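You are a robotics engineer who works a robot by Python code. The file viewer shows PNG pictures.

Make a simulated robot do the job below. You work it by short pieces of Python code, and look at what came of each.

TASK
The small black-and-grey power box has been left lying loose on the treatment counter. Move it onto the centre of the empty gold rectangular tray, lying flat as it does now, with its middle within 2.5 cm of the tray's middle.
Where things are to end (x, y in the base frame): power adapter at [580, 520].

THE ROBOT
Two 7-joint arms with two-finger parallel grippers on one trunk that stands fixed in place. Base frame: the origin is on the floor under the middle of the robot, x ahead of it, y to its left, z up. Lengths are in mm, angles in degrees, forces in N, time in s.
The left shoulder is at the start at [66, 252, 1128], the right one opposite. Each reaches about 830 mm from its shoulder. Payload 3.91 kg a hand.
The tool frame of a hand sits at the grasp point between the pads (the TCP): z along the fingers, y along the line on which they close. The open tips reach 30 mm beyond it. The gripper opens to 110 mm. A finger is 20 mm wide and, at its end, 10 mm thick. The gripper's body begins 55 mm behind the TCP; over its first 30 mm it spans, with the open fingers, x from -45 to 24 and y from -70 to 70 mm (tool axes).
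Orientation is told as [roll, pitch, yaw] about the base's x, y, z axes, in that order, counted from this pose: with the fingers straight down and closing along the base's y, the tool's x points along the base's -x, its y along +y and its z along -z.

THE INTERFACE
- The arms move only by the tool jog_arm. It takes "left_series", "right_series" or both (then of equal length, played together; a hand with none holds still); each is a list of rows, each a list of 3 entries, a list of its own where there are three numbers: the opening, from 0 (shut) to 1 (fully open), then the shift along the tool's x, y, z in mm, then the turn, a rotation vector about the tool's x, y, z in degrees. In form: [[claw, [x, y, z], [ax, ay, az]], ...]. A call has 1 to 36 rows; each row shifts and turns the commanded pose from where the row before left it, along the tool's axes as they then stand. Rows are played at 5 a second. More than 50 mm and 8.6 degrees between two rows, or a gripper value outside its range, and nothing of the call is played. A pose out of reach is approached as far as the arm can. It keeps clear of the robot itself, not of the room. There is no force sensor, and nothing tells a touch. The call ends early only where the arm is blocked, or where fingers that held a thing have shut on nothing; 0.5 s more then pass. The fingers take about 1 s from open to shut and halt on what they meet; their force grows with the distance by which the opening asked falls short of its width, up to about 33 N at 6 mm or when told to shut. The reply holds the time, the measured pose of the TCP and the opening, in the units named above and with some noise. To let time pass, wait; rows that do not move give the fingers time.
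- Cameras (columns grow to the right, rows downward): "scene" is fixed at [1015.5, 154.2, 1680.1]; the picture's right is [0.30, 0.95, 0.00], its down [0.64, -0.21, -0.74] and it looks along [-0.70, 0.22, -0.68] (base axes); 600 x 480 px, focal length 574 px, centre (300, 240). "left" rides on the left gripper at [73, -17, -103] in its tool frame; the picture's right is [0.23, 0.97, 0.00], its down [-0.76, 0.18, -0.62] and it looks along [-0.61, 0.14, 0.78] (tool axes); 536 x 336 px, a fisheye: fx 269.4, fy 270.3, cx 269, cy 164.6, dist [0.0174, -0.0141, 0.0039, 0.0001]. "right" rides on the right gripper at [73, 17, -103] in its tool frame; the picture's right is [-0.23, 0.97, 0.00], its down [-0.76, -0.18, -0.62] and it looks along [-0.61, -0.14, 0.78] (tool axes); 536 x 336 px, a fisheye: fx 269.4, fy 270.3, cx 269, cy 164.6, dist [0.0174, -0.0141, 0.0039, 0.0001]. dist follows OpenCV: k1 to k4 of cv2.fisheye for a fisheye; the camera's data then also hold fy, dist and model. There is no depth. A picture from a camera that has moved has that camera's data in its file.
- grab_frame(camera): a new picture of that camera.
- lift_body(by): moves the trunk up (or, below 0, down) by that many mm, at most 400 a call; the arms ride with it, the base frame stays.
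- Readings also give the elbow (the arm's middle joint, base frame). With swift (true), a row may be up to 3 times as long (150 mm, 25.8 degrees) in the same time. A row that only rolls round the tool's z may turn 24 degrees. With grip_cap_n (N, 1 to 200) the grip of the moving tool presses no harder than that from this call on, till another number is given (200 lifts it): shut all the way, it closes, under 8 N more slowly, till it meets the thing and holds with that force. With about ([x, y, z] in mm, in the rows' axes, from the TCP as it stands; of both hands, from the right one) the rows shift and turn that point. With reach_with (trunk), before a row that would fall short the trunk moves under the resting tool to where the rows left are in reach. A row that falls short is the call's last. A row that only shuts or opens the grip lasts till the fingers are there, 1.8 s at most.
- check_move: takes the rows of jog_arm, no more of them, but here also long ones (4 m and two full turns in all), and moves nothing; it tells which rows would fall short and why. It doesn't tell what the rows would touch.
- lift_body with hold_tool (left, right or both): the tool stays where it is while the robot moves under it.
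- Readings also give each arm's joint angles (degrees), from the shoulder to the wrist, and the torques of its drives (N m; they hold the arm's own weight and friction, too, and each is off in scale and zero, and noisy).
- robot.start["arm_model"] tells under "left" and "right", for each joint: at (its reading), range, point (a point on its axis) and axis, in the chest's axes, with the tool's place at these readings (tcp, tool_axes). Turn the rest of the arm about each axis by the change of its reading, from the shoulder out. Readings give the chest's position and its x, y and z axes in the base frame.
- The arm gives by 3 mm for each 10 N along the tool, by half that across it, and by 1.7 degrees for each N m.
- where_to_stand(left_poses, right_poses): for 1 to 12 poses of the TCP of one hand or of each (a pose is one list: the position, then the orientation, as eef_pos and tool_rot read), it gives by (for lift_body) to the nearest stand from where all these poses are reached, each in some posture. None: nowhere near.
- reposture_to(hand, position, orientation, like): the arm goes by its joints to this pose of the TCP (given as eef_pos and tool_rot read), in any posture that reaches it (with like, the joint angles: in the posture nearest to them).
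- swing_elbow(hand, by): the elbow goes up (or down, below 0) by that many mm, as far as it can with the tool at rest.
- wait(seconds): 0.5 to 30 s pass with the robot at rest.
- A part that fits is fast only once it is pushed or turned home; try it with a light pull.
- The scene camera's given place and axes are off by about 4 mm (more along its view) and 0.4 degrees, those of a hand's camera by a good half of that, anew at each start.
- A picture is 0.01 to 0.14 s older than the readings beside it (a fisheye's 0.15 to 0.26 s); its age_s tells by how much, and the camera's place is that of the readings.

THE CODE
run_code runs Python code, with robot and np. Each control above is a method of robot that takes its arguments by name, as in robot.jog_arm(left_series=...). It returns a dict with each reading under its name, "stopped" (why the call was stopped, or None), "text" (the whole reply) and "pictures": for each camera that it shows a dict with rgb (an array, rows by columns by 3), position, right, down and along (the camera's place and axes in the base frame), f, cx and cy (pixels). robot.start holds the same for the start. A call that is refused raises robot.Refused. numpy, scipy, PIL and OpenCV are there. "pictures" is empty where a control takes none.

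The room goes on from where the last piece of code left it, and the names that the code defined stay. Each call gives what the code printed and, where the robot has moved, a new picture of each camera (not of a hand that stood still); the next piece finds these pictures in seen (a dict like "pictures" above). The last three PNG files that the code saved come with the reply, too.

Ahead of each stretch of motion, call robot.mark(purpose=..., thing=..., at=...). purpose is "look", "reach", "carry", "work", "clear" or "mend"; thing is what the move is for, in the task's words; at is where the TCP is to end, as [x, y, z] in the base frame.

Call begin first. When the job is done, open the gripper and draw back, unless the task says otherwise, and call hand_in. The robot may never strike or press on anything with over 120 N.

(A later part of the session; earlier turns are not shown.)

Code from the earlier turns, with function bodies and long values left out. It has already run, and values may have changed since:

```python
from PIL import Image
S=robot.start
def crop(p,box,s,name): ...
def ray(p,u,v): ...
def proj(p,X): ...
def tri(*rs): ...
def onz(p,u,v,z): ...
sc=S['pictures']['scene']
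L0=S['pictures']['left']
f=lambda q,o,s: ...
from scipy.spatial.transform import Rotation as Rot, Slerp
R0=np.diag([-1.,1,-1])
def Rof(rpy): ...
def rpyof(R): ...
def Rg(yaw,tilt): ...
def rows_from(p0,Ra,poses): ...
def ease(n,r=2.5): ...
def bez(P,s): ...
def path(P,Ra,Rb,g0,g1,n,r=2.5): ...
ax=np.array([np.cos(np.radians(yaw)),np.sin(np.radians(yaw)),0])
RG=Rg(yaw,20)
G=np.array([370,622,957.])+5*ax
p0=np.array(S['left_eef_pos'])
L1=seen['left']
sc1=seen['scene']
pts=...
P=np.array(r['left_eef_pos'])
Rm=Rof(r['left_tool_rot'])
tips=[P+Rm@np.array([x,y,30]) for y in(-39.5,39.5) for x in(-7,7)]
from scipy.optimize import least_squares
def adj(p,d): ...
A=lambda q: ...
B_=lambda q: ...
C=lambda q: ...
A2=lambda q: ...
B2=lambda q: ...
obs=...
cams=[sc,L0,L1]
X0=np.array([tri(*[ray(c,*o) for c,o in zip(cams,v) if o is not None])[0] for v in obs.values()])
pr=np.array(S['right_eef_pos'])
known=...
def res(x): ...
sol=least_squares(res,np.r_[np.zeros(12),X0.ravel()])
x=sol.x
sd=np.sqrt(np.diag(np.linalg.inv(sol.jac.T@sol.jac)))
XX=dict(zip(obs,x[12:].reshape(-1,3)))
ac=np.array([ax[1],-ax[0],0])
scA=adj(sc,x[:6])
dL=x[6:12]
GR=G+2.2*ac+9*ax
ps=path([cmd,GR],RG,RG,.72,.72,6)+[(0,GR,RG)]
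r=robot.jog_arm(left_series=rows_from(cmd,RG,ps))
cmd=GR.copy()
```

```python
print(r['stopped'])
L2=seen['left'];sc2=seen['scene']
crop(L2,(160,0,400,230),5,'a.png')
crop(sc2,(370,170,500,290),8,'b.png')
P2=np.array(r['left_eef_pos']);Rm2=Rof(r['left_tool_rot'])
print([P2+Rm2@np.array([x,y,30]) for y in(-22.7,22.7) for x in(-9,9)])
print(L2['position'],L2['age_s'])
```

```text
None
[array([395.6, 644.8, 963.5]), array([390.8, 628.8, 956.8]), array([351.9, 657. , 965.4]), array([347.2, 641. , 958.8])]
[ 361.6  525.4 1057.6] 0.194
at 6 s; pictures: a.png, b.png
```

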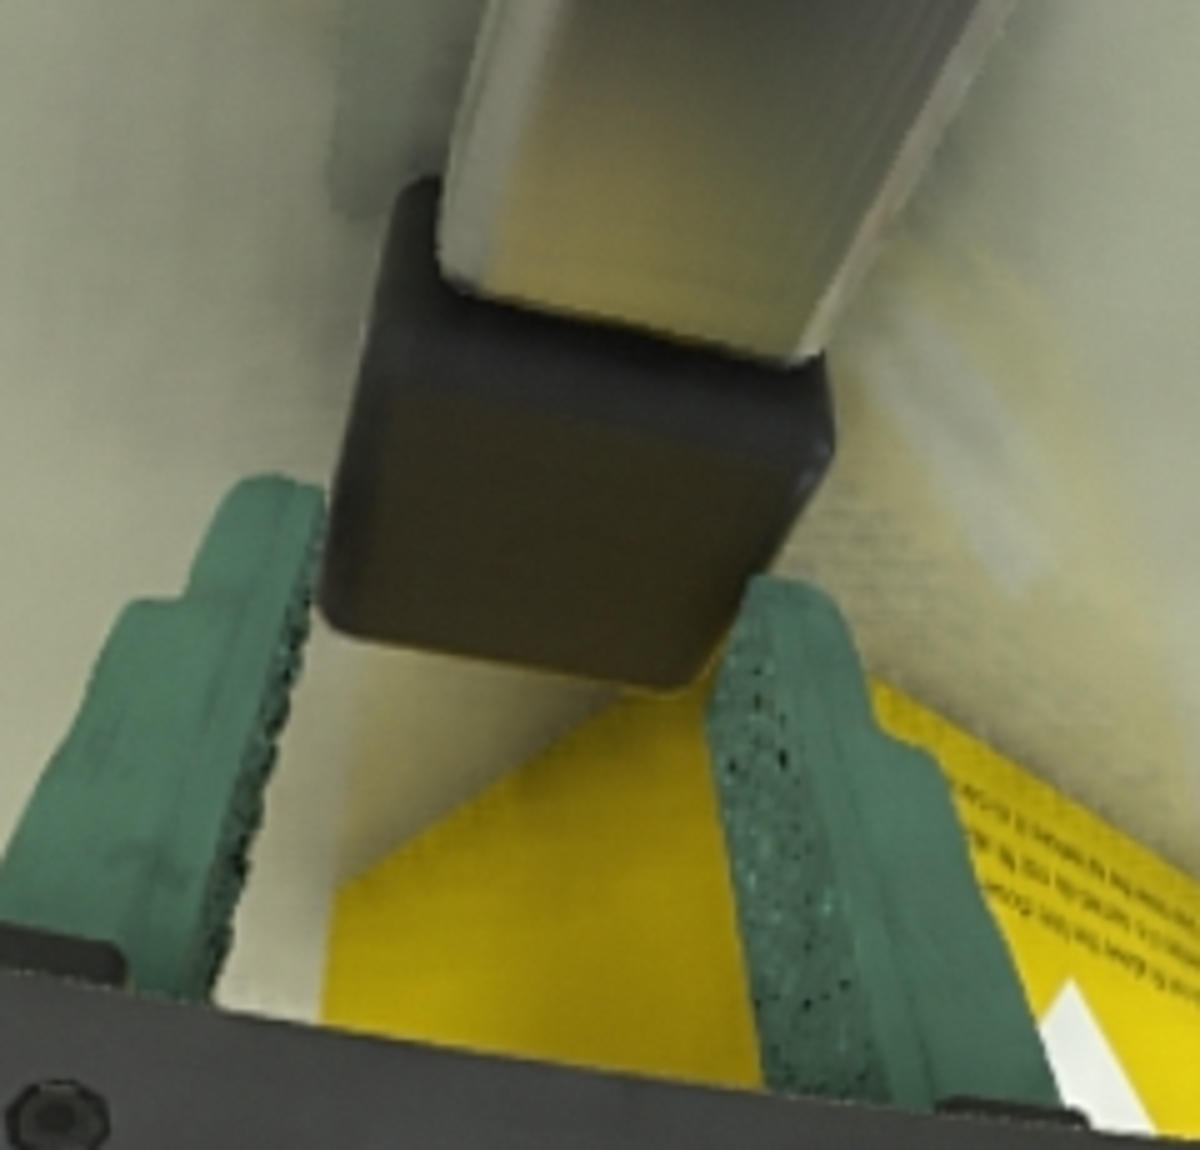

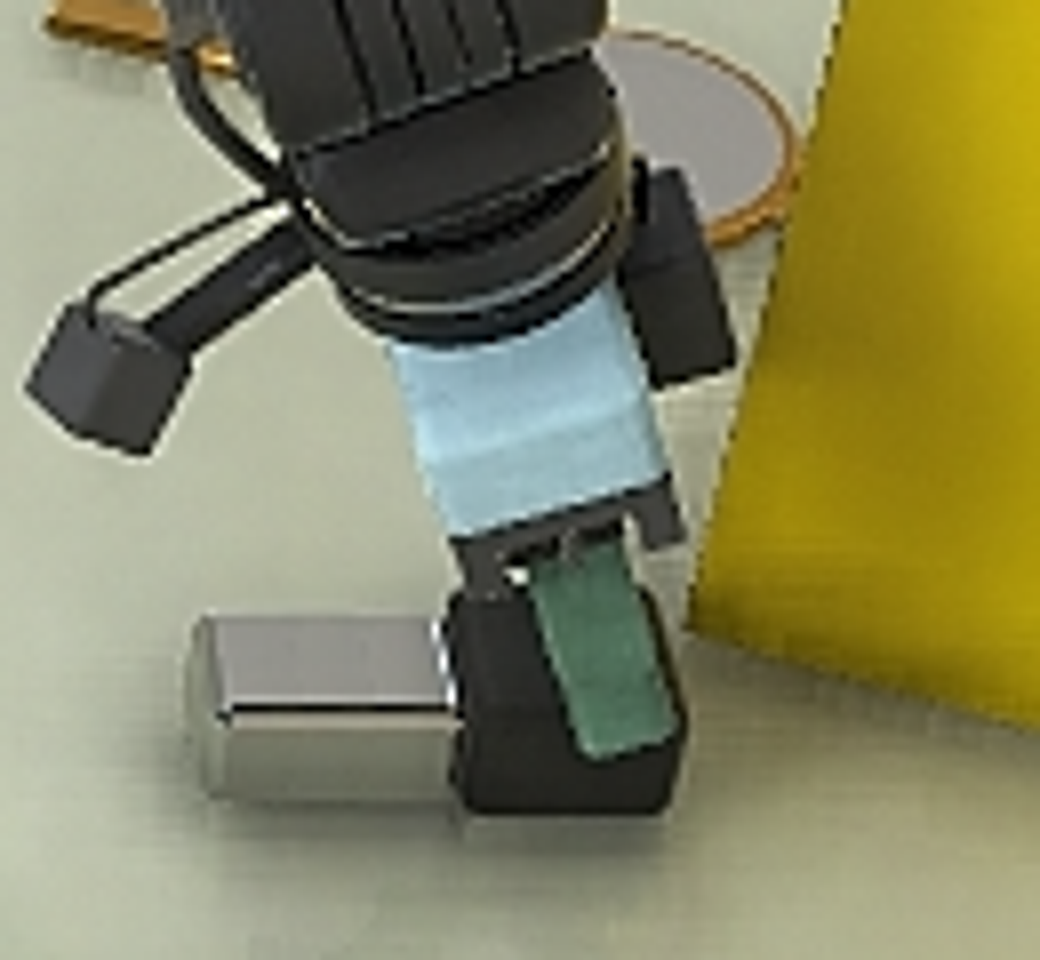

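```python
L2A=adj(L2,dL)
A3=lambda q:f(q,(370,170),8);C3=lambda q:f(q,(160,0),5)
for n,a,b in [('g3',(437,625),(815,355)),('g4',(460,712),(450,280)),('b4',(686,715),(325,630))]:
    X,e=tri(ray(scA,*A3(a)),ray(L2A,*C3(b)));print(n,X,np.array(e),(X-G)@ax,(X-G)@ac)
for n,a in [('g1',(205,620)),('g2',(225,715)),('g3',(437,625)),('g4',(460,712))]:
    X=onz(scA,*A3(a),950);print(n,X,(X-G)@ax,(X-G)@ac)
M=S['arm_model']['left']
def fk(rd):
    q=np.array(rd['left_joint angles'])-M['at'];pts=np.array(M['point']);axs=np.array(M['axis']);t=np.array(M['tcp'])
    for i in range(7):
        Rr=Rot.from_rotvec(axs[i]*q[i],degrees=True);o=pts[i].copy()
        if i<6: pts[i+1:]=Rr.apply(pts[i+1:]-o)+o;axs[i+1:]=Rr.apply(axs[i+1:])
        t=Rr.apply(t-o)+o
    Cx=np.array(rd['chest axes']);c=np.array(rd['chest position'])
    return pts@Cx+c,axs@Cx,t@Cx+c
pts_,axs_,t_=fk(r);print(pts_,t_)
tip=P2+30*Rm2[:,2]
J=np.array([np.cross(a,(tip-p)/1000) for a,p in zip(axs_,pts_)])
dt=np.array(r['left_joint torques'])-[5.91,13.64,7.05,-2.61,-0.36,0.02,-0.05]
F=np.linalg.lstsq(J,dt,rcond=None)[0];print(F,J@F,dt)
g=robot.grab_frame(camera='left');print(g['text'])
Image.fromarray(g['pictures']['left']['rgb']).resize((1072,672)).save('a.png')
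```

```text
g3 [342.  619.8 946.8] [0.7 0.7] -14.851163364563591 -26.29209994130002
g4 [377.2 605.7 953.9] [0.6 0.6] -18.70178029432099 11.439889932111624
b4 [397.4 651.8 958.6] [0.2 0.2] 31.187156143817013 18.10733393873623
g1 [327.8 565.7 950. ] -70.79460738638184 -25.066955175115737
g2 [358.3 556.7 950. ] -70.99706417208023 6.731192031050357
g3 [345.5 616.9 950. ] -16.612400766531536 -22.113461601225687
g4 [373.5 608.7 950. ] -16.79947207207999 7.004636045364635
[[  62.   178.3 1129.4]
 [  62.   248.3 1129.7]
 [  51.2  343.2 1158.7]
 [  55.4  569.2 1222.7]
 [ 155.7  587.  1209.7]
 [ 358.9  563.9 1166.6]
 [ 362.   584.1 1115.5]] [369.9 633.6 990.1]
[ 11.4   1.1 -50.4] [-13.7 -19.9 -13.9   4.6   3.3  -2.6   0. ] [-13.3 -19.5 -14.6   4.8   3.6  -3.6   0.5]
taken
at 8 s; pictures: a.png
```

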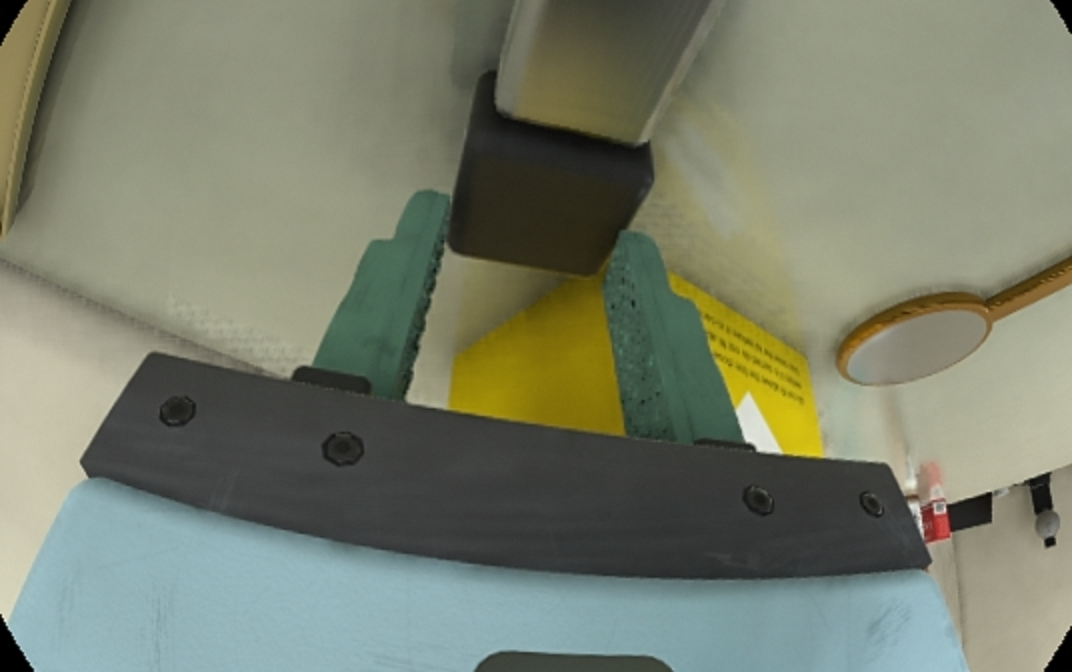

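```python
J6=np.c_[J,axs_]
Wt=np.diag([1,1,1,2,6,6,10.])
W=np.linalg.lstsq(Wt@J6,Wt@dt,rcond=None)[0];print(W,J6@W-dt)
off=np.cross(W[:3],W[3:])/(W[:3]@W[:3])*1000;print('line of action from tip centre',off,off@ax,off@ac)
print(robot.check_move(left_series=[[0,(RG.T@[0,0,1200.]).tolist(),[0,0,0]]])['text'])
```

```text
[ -2.7   1.1 -53.4  -0.2  -3.9  -1.1] [ 0.3 -0.1 -0.1  0.  -0.   0.  -0. ]
line of action from tip centre [-74.1   2.2   3.7] -18.32746556940162 -71.84400961526056
left hand would fall short: row 1 (row 1: joint 2, 6 at its end (1 is at the shoulder); short by 737.0 mm and 0.0 degrees; no clear posture reaches the last pose from here; with reach_with the robot looks for a place from which the rows are in reach)
at 10 s; pictures: scene
```

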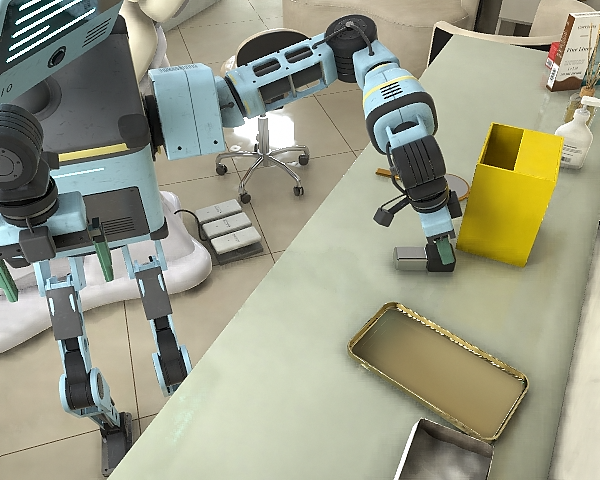

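```python
U=np.array([371.,632.5,989.])
robot.mark(purpose="mend",thing="power box",at=U.tolist())
r=robot.jog_arm(left_series=rows_from(cmd,RG,path([cmd,U],RG,RG,0,0,3,1.5)));cmd=U.copy();print(r['text'])
```

```text
t: 11.6
left_eef_pos: [371.7, 633.4, 991.5]
left_tool_rot: [0.2, -19.9, 74.1]
left_width: 0.0
left_joint angles: [50.2, 110.1, -32.1, 106.4, -94.4, 74.6, -95.7]
left_joint torques: [6.34, 15.07, 7.35, -2.17, -0.31, 0.0, -0.02]
left_elbow: [52.6, 568.6, 1231.2]
right_eef_pos: [431.5, 17.9, 1155.5]
right_tool_rot: [-0.1, -0.1, -0.1]
right_width: 110.0
right_joint angles: [137.6, 8.3, -76.4, 87.8, -70.1, 106.4, -95.2]
right_joint torques: [18.64, 1.91, 7.47, -1.34, -0.15, -0.09, -0.13]
right_elbow: [375.9, -271.5, 1250.8]
left joints allow a turn about the tool's z of: [70.0, -270.0]
trunk travel left (down, up): [-392.0, 123.0]
chest position: [47.7, -0.1, 1136.9]
chest axes: [[0.8866, 0.0, -0.4626], [0.0, 1.0, 0.0], [0.4626, 0.0, 0.8866]]
stopped in row 3 (left hand): the held thing left the tool; the commanded pose is now the measured one
at 12 s; pictures: scene, right, left
```

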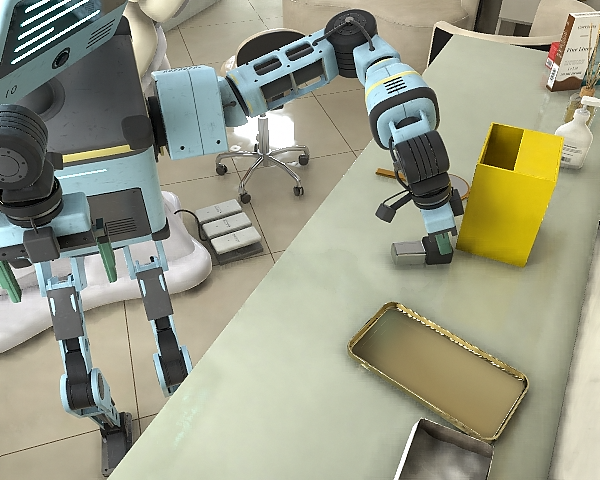

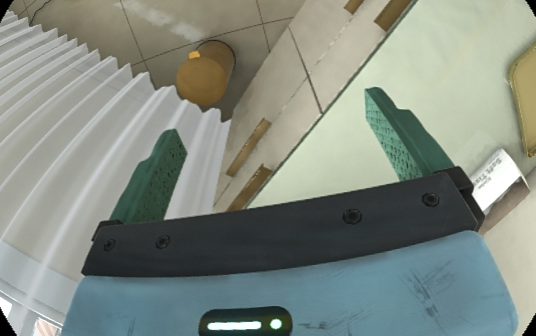

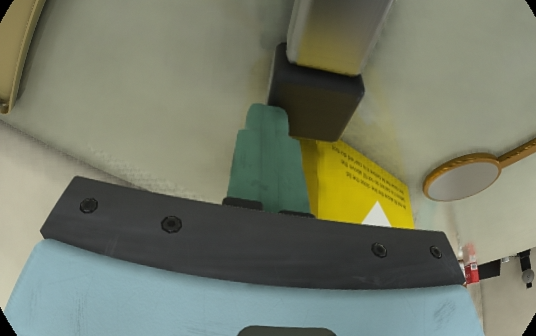

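```python
L3=robot.grab_frame(camera='left')['pictures']['left'];sc3=robot.grab_frame(camera='scene')['pictures']['scene']
crop(L3,(210,0,430,180),6,'a.png')
crop(sc3,(370,190,490,290),9,'b.png')
```

```text
at 12 s; pictures: a.png, b.png
```

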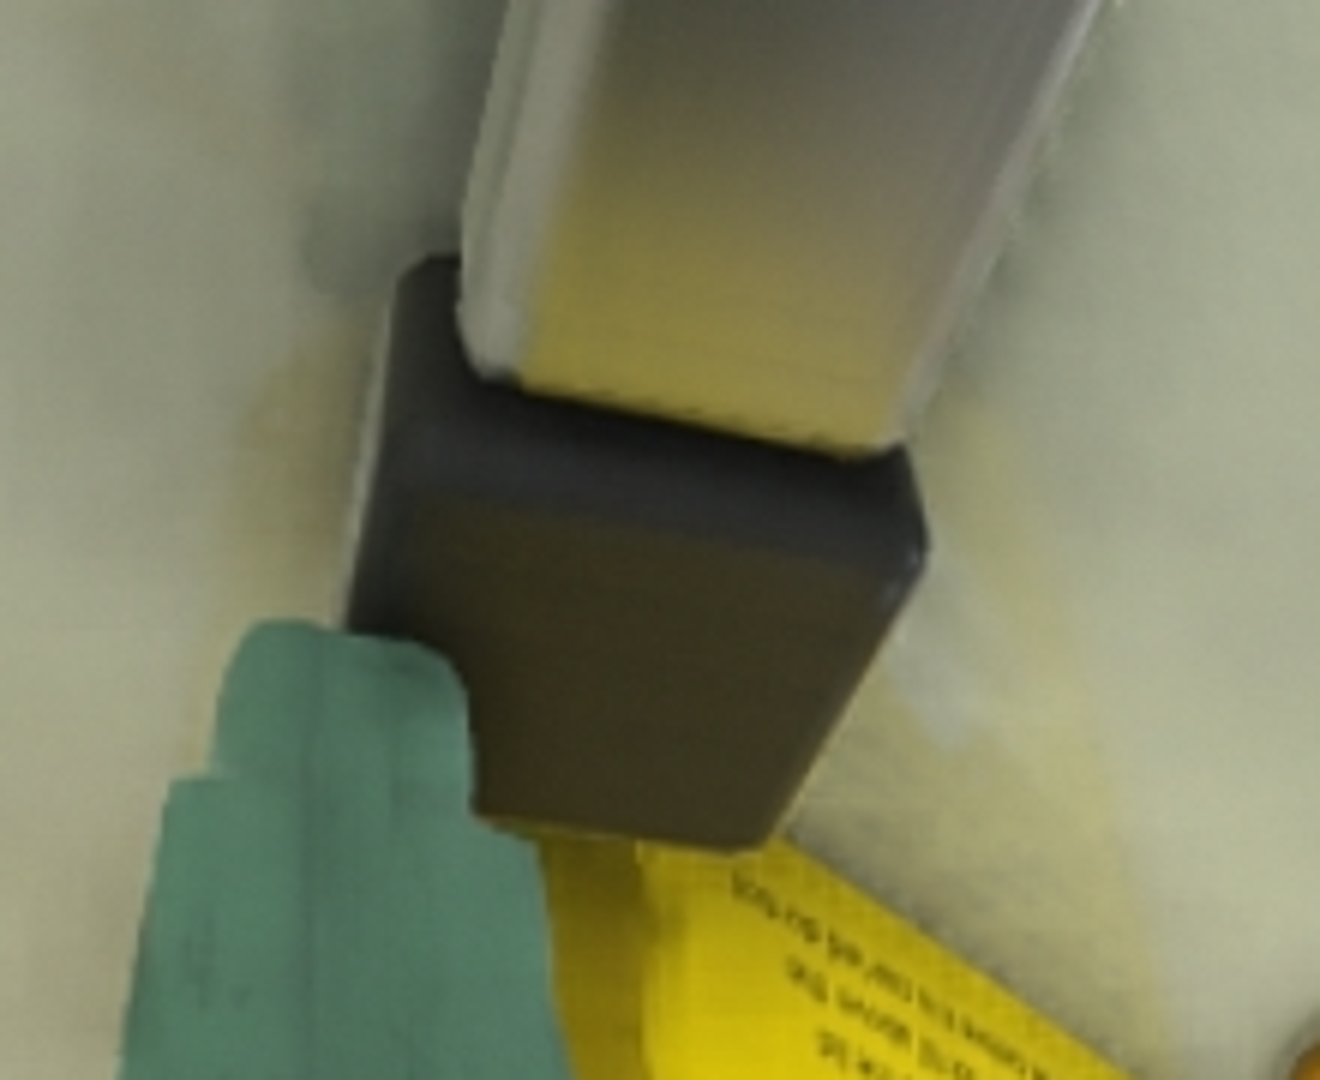

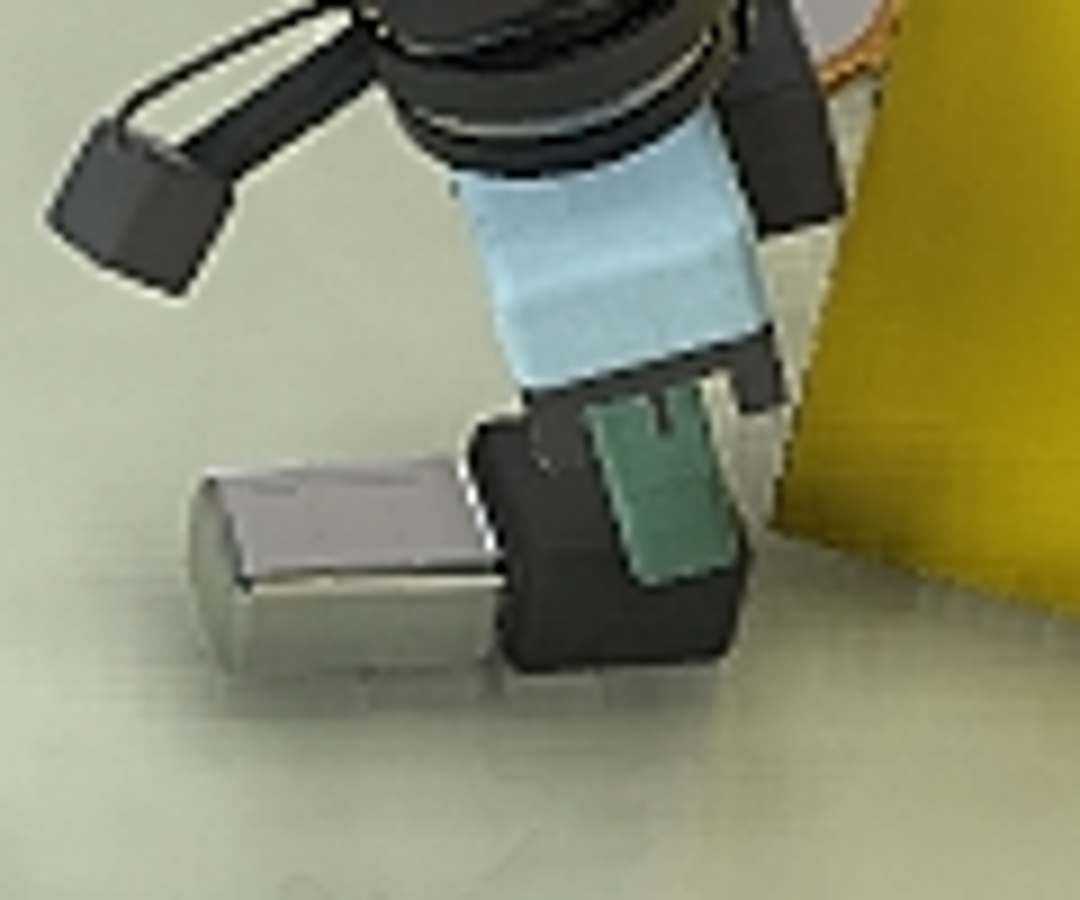

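```python
L3A=adj(L3,dL)
A4=lambda q:f(q,(370,190),9);C4=lambda q:f(q,(210,0),6)
for n,a,b in [('g3',(462,465),(893,443)),('g4',(502,575),(478,370)),('b1',(480,425),(915,560))]:
    X,e=tri(ray(scA,*A4(a)),ray(L3A,*C4(b)));print(n,X,np.array(e),(X-G)@ax,(X-G)@ac)
gs={}
for n,a in [('g1',(212,482)),('g2',(243,587)),('g3',(462,465)),('g4',(502,575))]:
    X=gs[n]=onz(scA,*A4(a),950);print(n,X,(X-G)@ax,(X-G)@ac)
d=gs['g3']+gs['g4']-gs['g1']-gs['g2'];print('yaw',np.degrees(np.arctan2(d[1],d[0])))
for n,b,z in [('b3',(765,850),955),('b1',(922,575),955),('b2',(372,480),955),('bside',(347,620),955),('gl',(508,0),948),('gl2',(460,290),948),('gr',(1100,0),949),('gr2',(915,425),949)]:
    X=onz(L3A,*C4(b),z);print(n,X,round((X-G)@ax,1),round((X-G)@ac,1))
print('sharps corner',onz(scA,*A4((770,527)),923))
```

```text
g3 [324.2 621.7 947. ] [0.7 0.7] -17.90016214733909 -43.92236898157638
g4 [360.9 612.  951.3] [0.8 0.8] -17.07083734086425 -5.986548210809602
b1 [323.8 624.7 958.2] [1.4 1.4] -15.172420322938438 -45.17936375564957
g1 [316.6 566.5 950. ] -73.07036378175621 -35.99759055394714
g2 [347.6 559.3 950. ] -71.39160684332964 -4.241286451908085
g3 [327.5 619.1 950. ] -19.50923436693687 -40.041320811083565
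g4 [360.3 611.9 950. ] -17.401817362180505 -6.5506356686877885
yaw 77.38055827796181
b3 [330.  672.6 955. ] 32.6 -52.5
b1 [321.  631.1 955. ] -9.8 -49.6
b2 [369.9 622.  955. ] -5.1 -0.1
bside [373.2 638.9 955. ] 12.1 -1.6
gl [358.1 581.2 948. ] -47.5 -0.2
gl2 [362.3 607.2 948. ] -21.3 -3.3
gr [315.3 577.2 949. ] -63.1 -40.3
gr2 [322.9 618.8 949. ] -21.0 -44.4
sharps corner [339.9 690.8 923. ]
at 12 s; pictures: none, as the robot has not moved
```

```python
yaw2=78.5;ax2=np.array([np.cos(np.radians(yaw2)),np.sin(np.radians(yaw2)),0]);ac2=np.array([ax2[1],-ax2[0],0])
RG2=Rg(yaw2,20)
JN=G-18*ax-23.7*ac
GR2=JN+8*ax2;GR2[2]=960.5
UP=GR2-42*RG2[:,2]
cmd=np.array(r['left_eef_pos']);Rc=Rof(r['left_tool_rot'])
robot.mark(purpose="mend",thing="power box",at=GR2.tolist())
r=robot.jog_arm(left_series=rows_from(cmd,Rc,path([cmd,cmd+[0,0,10],UP],Rc,RG2,.85,.85,4,2)));cmd=UP.copy();Rc=RG2;print(UP,GR2,r['text'])
```

```text
[ 342.4  609.8 1000. ] [345.2 623.9 960.5] t: 12.8
left_eef_pos: [341.2, 609.1, 998.2]
left_tool_rot: [-0.2, -20.1, 78.3]
left_width: 93.4
left_joint angles: [53.8, 116.1, -37.0, 114.6, -92.5, 73.1, -87.6]
left_joint torques: [5.23, 13.82, 6.78, -2.65, -0.26, 0.04, -0.03]
left_elbow: [29.0, 559.2, 1254.5]
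right_eef_pos: [431.6, 17.9, 1155.0]
right_tool_rot: [-0.1, -0.1, -0.1]
right_width: 110.0
right_joint angles: [137.5, 8.3, -76.4, 87.9, -70.1, 106.3, -95.2]
right_joint torques: [18.37, 1.8, 7.72, -1.7, -0.08, -0.11, -0.11]
right_elbow: [375.9, -271.5, 1250.8]
left joints allow a turn about the tool's z of: [80.0, -260.0]
trunk travel left (down, up): [-392.0, 123.0]
chest position: [47.7, -0.0, 1137.0]
chest axes: [[0.8866, 0.0, -0.4625], [0.0, 1.0, 0.0], [0.4625, 0.0, 0.8866]]
at 13 s; pictures: scene, left
```

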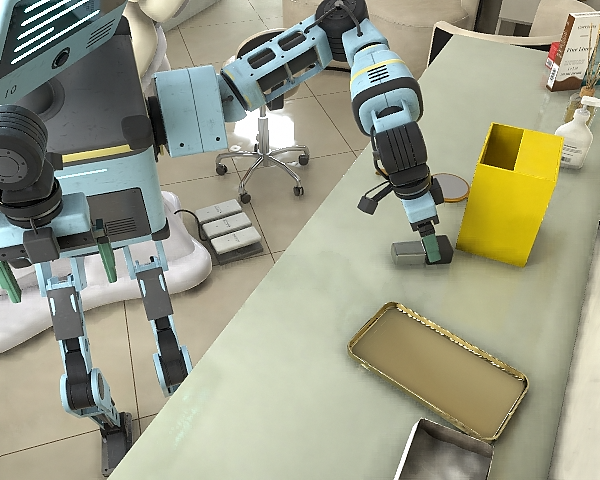

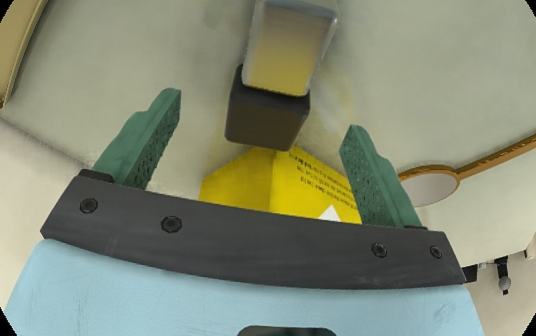

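```python
GR2[2]=962
robot.mark(purpose="reach",thing="power box",at=GR2.tolist())
t_prev=np.array(r['left_joint torques'])
r=robot.jog_arm(left_series=rows_from(cmd,RG2,path([cmd,GR2],RG2,RG2,.85,.85,4,2)));cmd=GR2.copy();print(r['text'])
print(np.array(r['left_eef_pos'])-GR2,np.array(r['left_joint torques'])-t_prev)
```

```text
t: 13.9
left_eef_pos: [345.4, 624.6, 961.2]
left_tool_rot: [-0.1, -20.1, 78.2]
left_width: 93.4
left_joint angles: [51.7, 113.1, -40.6, 112.2, -96.4, 68.9, -87.2]
left_joint torques: [4.64, 14.06, 6.81, -2.09, -0.43, -0.02, 0.02]
left_elbow: [40.8, 563.4, 1238.8]
right_eef_pos: [431.5, 16.2, 1154.1]
right_tool_rot: [-0.1, -0.1, -0.1]
right_width: 110.0
right_joint angles: [137.5, 8.3, -76.4, 87.9, -70.1, 106.3, -95.2]
right_joint torques: [18.58, 1.71, 7.62, -1.55, -0.1, -0.04, -0.12]
right_elbow: [376.6, -270.1, 1249.8]
left joints allow a turn about the tool's z of: [80.0, -260.0]
trunk travel left (down, up): [-392.0, 123.0]
chest position: [47.7, -0.0, 1137.0]
chest axes: [[0.8866, 0.0, -0.4625], [0.0, 1.0, 0.0], [0.4625, 0.0, 0.8866]]
[ 0.2  0.7 -0.8] [-0.6  0.2  0.   0.6 -0.2 -0.1  0.1]
at 14 s; pictures: scene, left
```

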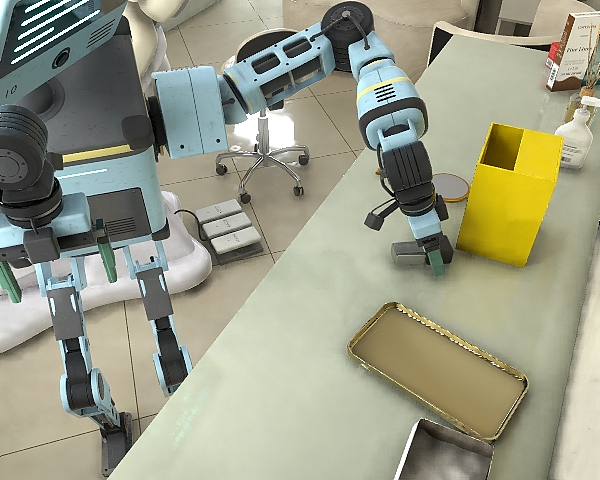

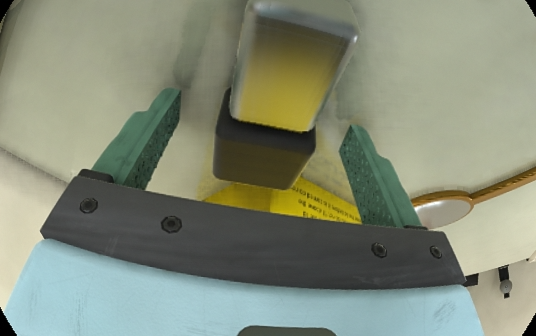

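```python
r=robot.jog_arm(left_series=[[0,[0,0,0],[0,0,0]]]);print(r['text'])
```

```text
t: 15.1
left_eef_pos: [345.4, 624.6, 961.2]
left_tool_rot: [-0.1, -20.1, 78.2]
left_width: 49.6
left_joint angles: [51.7, 113.1, -40.5, 112.2, -96.4, 68.9, -87.2]
left_joint torques: [4.86, 14.17, 7.14, -2.22, -0.28, 0.12, -0.02]
left_elbow: [40.8, 563.4, 1238.8]
right_eef_pos: [431.5, 16.2, 1154.0]
right_tool_rot: [-0.1, 0.0, -0.1]
right_width: 110.0
right_joint angles: [137.5, 8.3, -76.4, 87.9, -70.1, 106.3, -95.2]
right_joint torques: [18.75, 1.75, 7.52, -1.54, -0.1, -0.06, -0.12]
right_elbow: [376.6, -270.1, 1249.8]
left joints allow a turn about the tool's z of: [80.0, -260.0]
trunk travel left (down, up): [-392.0, 123.0]
chest position: [47.8, -0.0, 1137.0]
chest axes: [[0.8866, 0.0, -0.4625], [0.0, 1.0, 0.0], [0.4625, 0.0, 0.8866]]
at 15 s; pictures: scene, left
```

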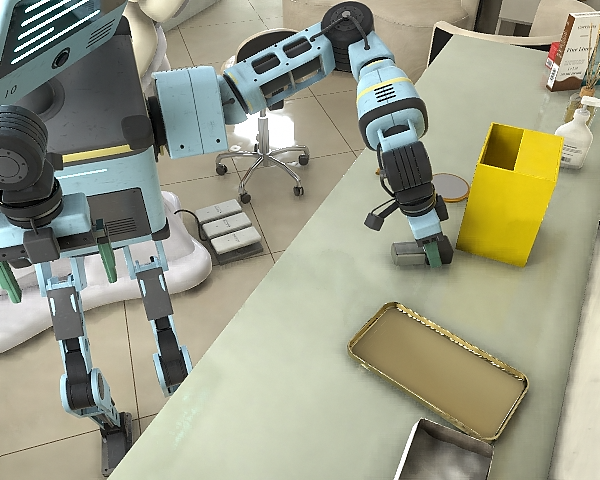

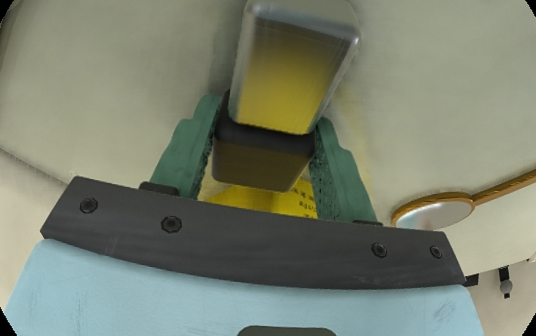

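```python
Lg=seen['left'];scg=seen['scene']
for z in (960,990,1020,1050):print(z,[onz(scA,*q,z) for q in [(420,418),(493,447),(398,479)]])
print('bottom edge',[onz(scA,*q,923) for q in [(411,426),(394,479)]])
crop(S['pictures']['right'],(436,30,536,250),4,'a.png')
crop(scg,(370,390,530,480),6,'b.png')
yaw3=54.;ax3=np.array([np.cos(np.radians(yaw3)),np.sin(np.radians(yaw3)),0]);RG3=Rg(yaw3,20)
PL=np.array([579,521,965.])+11*ax3
HOV=PL+[0,0,22]
ps=path([cmd,cmd+[0,-15,100],HOV+[0,0,75],HOV],RG2,RG3,0,0,14,3)
for q in ps:print(q[1])
rows=rows_from(cmd,RG2,ps)
print(robot.check_move(left_series=rows+rows_from(HOV,RG3,[(0,PL,RG3)]))['text'])
print([PL+RG3@v for v in ([24,-70,-55],[-24,-70,-55],[90,-35,-95])])
```

```text
960 [array([668.1, 446.6, 960. ]), array([736.9, 521.2, 960. ]), array([738.5, 380.3, 960. ])]
990 [array([682.6, 434.5, 990. ]), array([748.5, 506. , 990. ]), array([750.1, 371. , 990. ])]
1020 [array([ 697.1,  422.5, 1020. ]), array([ 760.2,  490.9, 1020. ]), array([ 761.7,  361.7, 1020. ])]
1050 [array([ 711.6,  410.4, 1050. ]), array([ 771.9,  475.7, 1050. ]), array([ 773.3,  352.3, 1050. ])]
bottom edge [array([658. , 443.2, 923. ]), array([722.5, 386.7, 923. ])]
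[345.9 622.4 970.6]
[350.9 618.3 986.9]
[ 366.1  610.3 1006.7]
[ 386.5  601.3 1020.7]
[ 409.3  592.2 1030.2]
[ 433.2  583.  1036.3]
[ 457.7  574.  1039.6]
[ 482.5  565.1 1040.4]
[ 507.4  556.4 1038.7]
[ 531.9  547.9 1034. ]
[ 555.4  539.9 1025.5]
[ 576.   533.1 1010.7]
[584.3 530.3 995.7]
[585.5 529.9 987. ]
every row is in reach
[array([ 617.8,  455.3, 1008.5]), array([ 644.3,  491.8, 1024.9]), array([ 545. ,  414.6, 1023.5])]
at 15 s; pictures: scene, a.png, b.png
```

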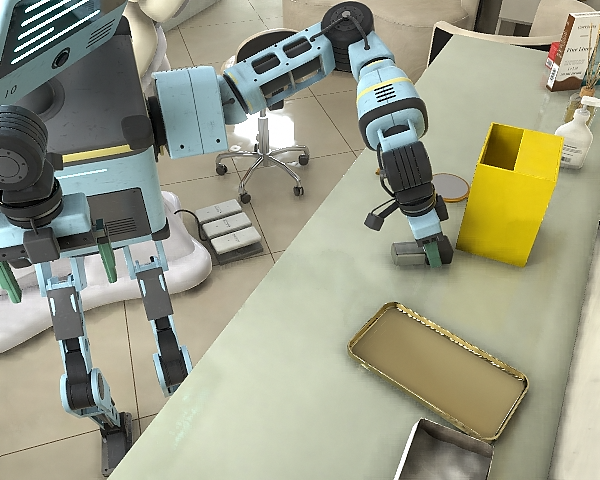

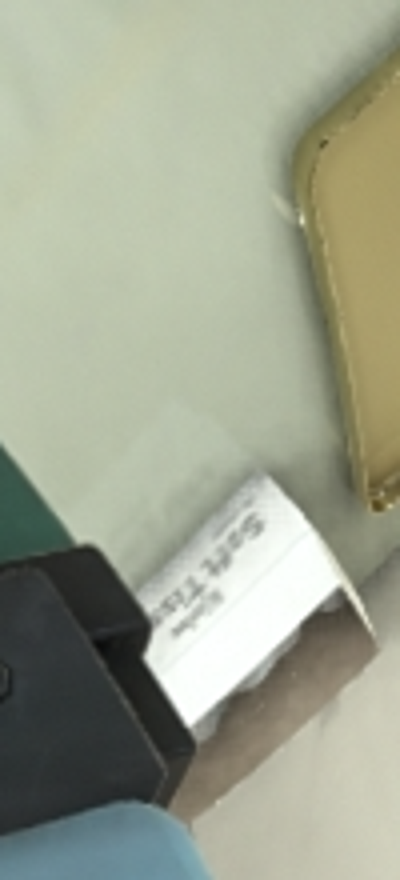

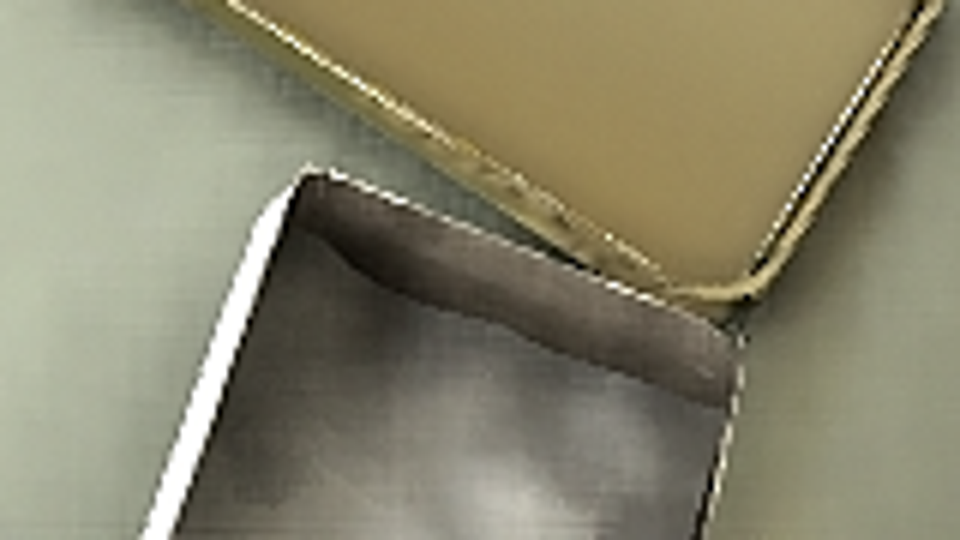

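```python
robot.mark(purpose="carry",thing="power box",at=PL.tolist())
r=robot.jog_arm(left_series=rows);cmd=HOV.copy();print(r['text'])
```

```text
t: 18.3
left_eef_pos: [583.7, 530.3, 987.9]
left_tool_rot: [-0.3, -20.3, 54.0]
left_width: 49.6
left_joint angles: [-21.0, 130.1, 27.0, 79.3, -78.3, 61.4, -108.4]
left_joint torques: [17.12, 8.31, 6.05, -3.83, -0.39, -0.15, -0.04]
left_elbow: [251.7, 498.9, 1256.8]
right_eef_pos: [431.8, 16.5, 1153.8]
right_tool_rot: [-0.1, 0.0, -0.1]
right_width: 110.0
right_joint angles: [137.4, 8.3, -76.5, 87.9, -70.2, 106.2, -95.2]
right_joint torques: [18.46, 1.78, 7.46, -1.89, -0.08, -0.11, -0.14]
right_elbow: [375.2, -269.9, 1248.4]
left joints allow a turn about the tool's z of: [60.0, -290.0]
trunk travel left (down, up): [-392.0, 123.0]
chest position: [47.9, 0.1, 1137.4]
chest axes: [[0.8868, -0.0001, -0.4621], [0.0001, 1.0, -0.0001], [0.4621, 0.0001, 0.8868]]
at 18 s; pictures: scene, left
```

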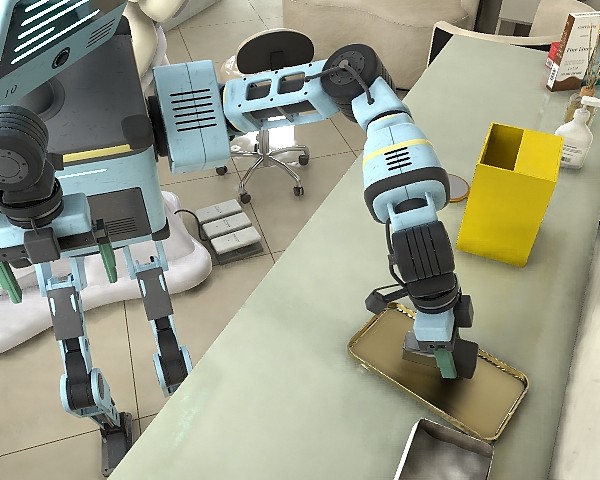

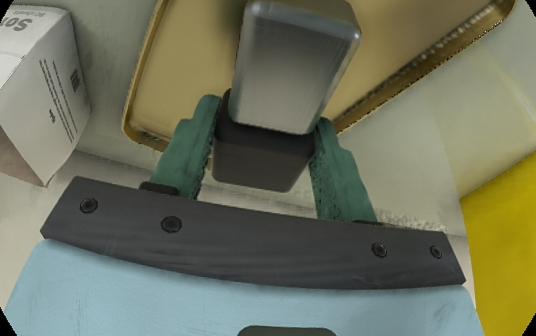

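```python
t_prev=np.array(r['left_joint torques']);Lh=seen['left']
PL[2]=963
r=robot.jog_arm(left_series=rows_from(cmd,RG3,path([cmd,PL],RG3,RG3,0,0,4,2)));cmd=PL.copy();print(r['text'])
print(np.array(r['left_eef_pos'])-PL,np.array(r['left_joint torques'])-t_prev)
s5=robot.grab_frame(camera='scene')['pictures']['scene']
crop(s5,(335,285,545,455),5,'a.png')
```

```text
t: 19.4
left_eef_pos: [584.7, 530.5, 964.0]
left_tool_rot: [0.0, -20.1, 54.0]
left_width: 49.6
left_joint angles: [-23.5, 130.3, 26.7, 79.2, -78.7, 59.0, -107.5]
left_joint torques: [13.45, 7.36, 4.97, -3.07, 0.04, -0.1, 0.05]
left_elbow: [260.0, 497.9, 1251.5]
right_eef_pos: [431.2, 16.3, 1154.0]
right_tool_rot: [-0.1, -0.1, -0.1]
right_width: 110.0
right_joint angles: [137.4, 8.3, -76.5, 87.9, -70.2, 106.2, -95.2]
right_joint torques: [18.17, 2.19, 7.47, -1.78, -0.11, -0.07, -0.1]
right_elbow: [375.2, -269.9, 1248.4]
left joints allow a turn about the tool's z of: [60.0, -290.0]
trunk travel left (down, up): [-392.0, 123.0]
chest position: [47.9, -0.4, 1138.2]
chest axes: [[0.8871, 0.0001, -0.4616], [0.0, 1.0, 0.0002], [0.4616, -0.0001, 0.8871]]
[-0.8  0.6  1. ] [-3.7 -1.  -1.1  0.8  0.4  0.   0.1]
at 19 s; pictures: scene, left, a.png
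```

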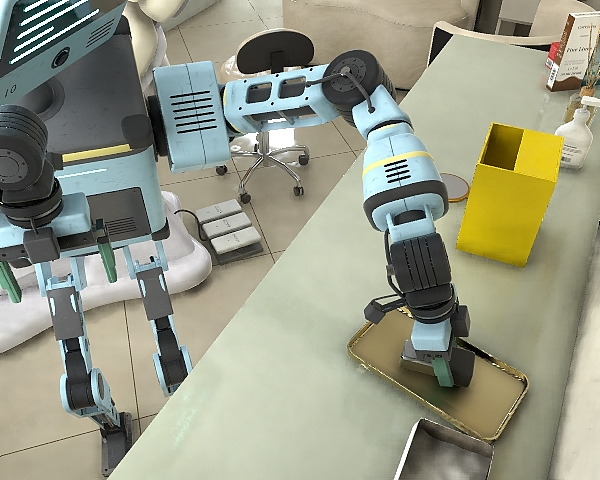

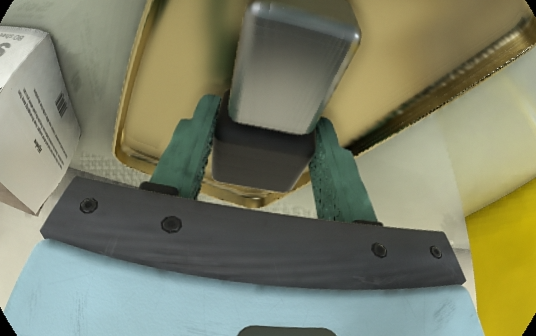

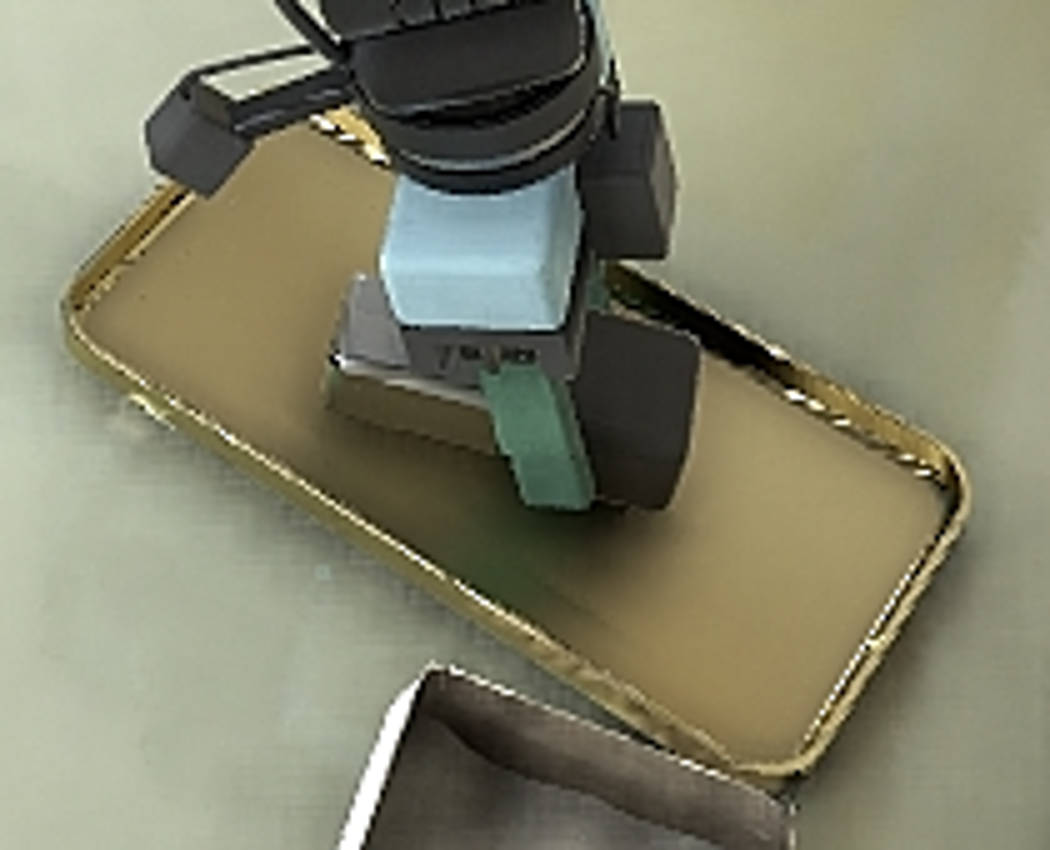

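```python
END=PL+np.array([-85,-100,165.])
robot.mark(purpose="clear",thing="power box",at=END.tolist())
r=robot.jog_arm(left_series=[[0.67,[0,0,0],[0,0,0]]]);print(r['left_width'],r['stopped'])
if r['left_width']>68:
    ps=path([cmd,cmd-110*RG3[:,2],END],RG3,RG3,.67,.67,8,2.5)
    ps=[(g if i<4 else min(1,.67+.11*(i-3)),q,Q) for i,(g,q,Q) in enumerate(ps)]
    r=robot.jog_arm(left_series=rows_from(cmd,RG3,ps));cmd=END.copy();print(r['text'])
s6=robot.grab_frame(camera='scene')['pictures']['scene']
crop(s6,(335,285,545,455),5,'a.png')
```

```text
73.3 None
t: 22.3
left_eef_pos: [500.2, 429.1, 1128.1]
left_tool_rot: [-0.1, -20.4, 54.0]
left_width: 110.0
left_joint angles: [5.2, 130.7, 27.8, 101.8, -74.1, 79.7, -95.7]
left_joint torques: [11.46, 8.62, 6.52, -4.56, -0.31, 0.08, -0.06]
left_elbow: [175.2, 496.0, 1326.8]
right_eef_pos: [431.5, 16.4, 1153.8]
right_tool_rot: [-0.1, 0.0, -0.1]
right_width: 110.0
right_joint angles: [137.5, 8.2, -76.4, 87.8, -70.1, 106.3, -95.2]
right_joint torques: [18.9, 2.04, 7.63, -1.5, -0.13, -0.03, -0.16]
right_elbow: [377.6, -270.3, 1247.4]
left joints allow a turn about the tool's z of: [70.0, -270.0]
trunk travel left (down, up): [-392.0, 123.0]
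chest position: [48.2, -0.0, 1137.6]
chest axes: [[0.8865, 0.0, -0.4628], [0.0, 1.0, 0.0], [0.4628, 0.0, 0.8865]]
at 22 s; pictures: scene, left, a.png
```

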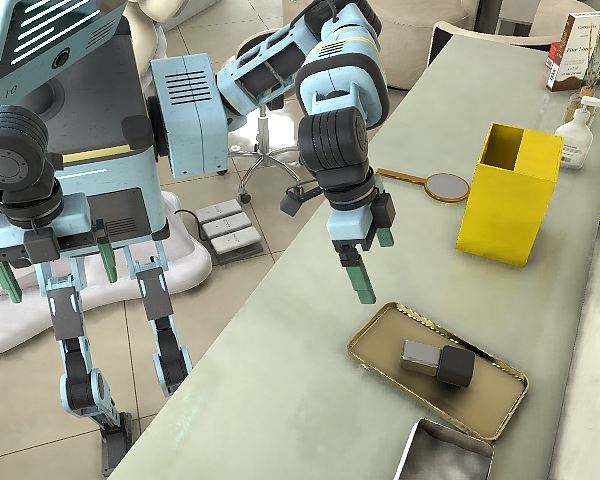

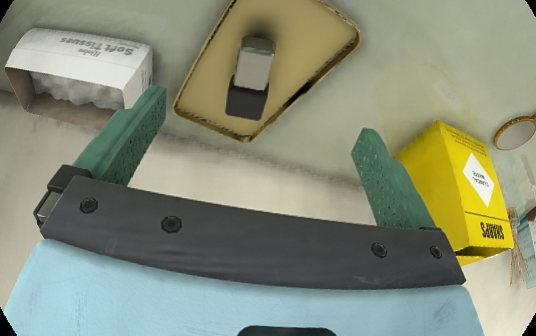

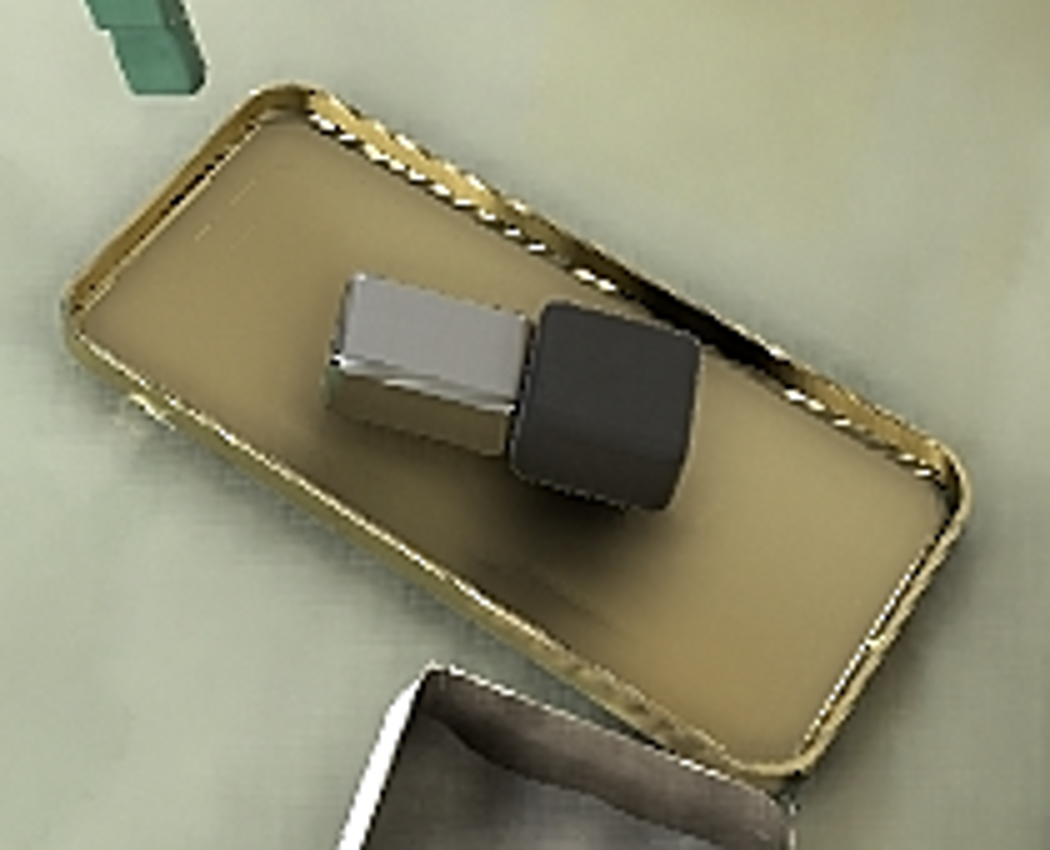

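```python
A5=lambda q:f(q,(335,285),5)
cs=np.array([onz(scA,*A5(q),z) for q,z in [((357,275),953),((335,360),953),((702,338),958),((685,458),958)]])
T=np.array([onz(scA,*A5(q),938) for q in [(280,65),(45,325),(790,800),(985,475)]]).mean(0)
print(cs.mean(0),T,np.linalg.norm(cs.mean(0)[:2]-T[:2]))
```

```text
[577.8 522.9 955.5] [579.3 521.3 938. ] 2.226272781032802
at 22 s; pictures: none, as the robot has not moved
```

Request:
hand_in()

```text
Handed in.
```

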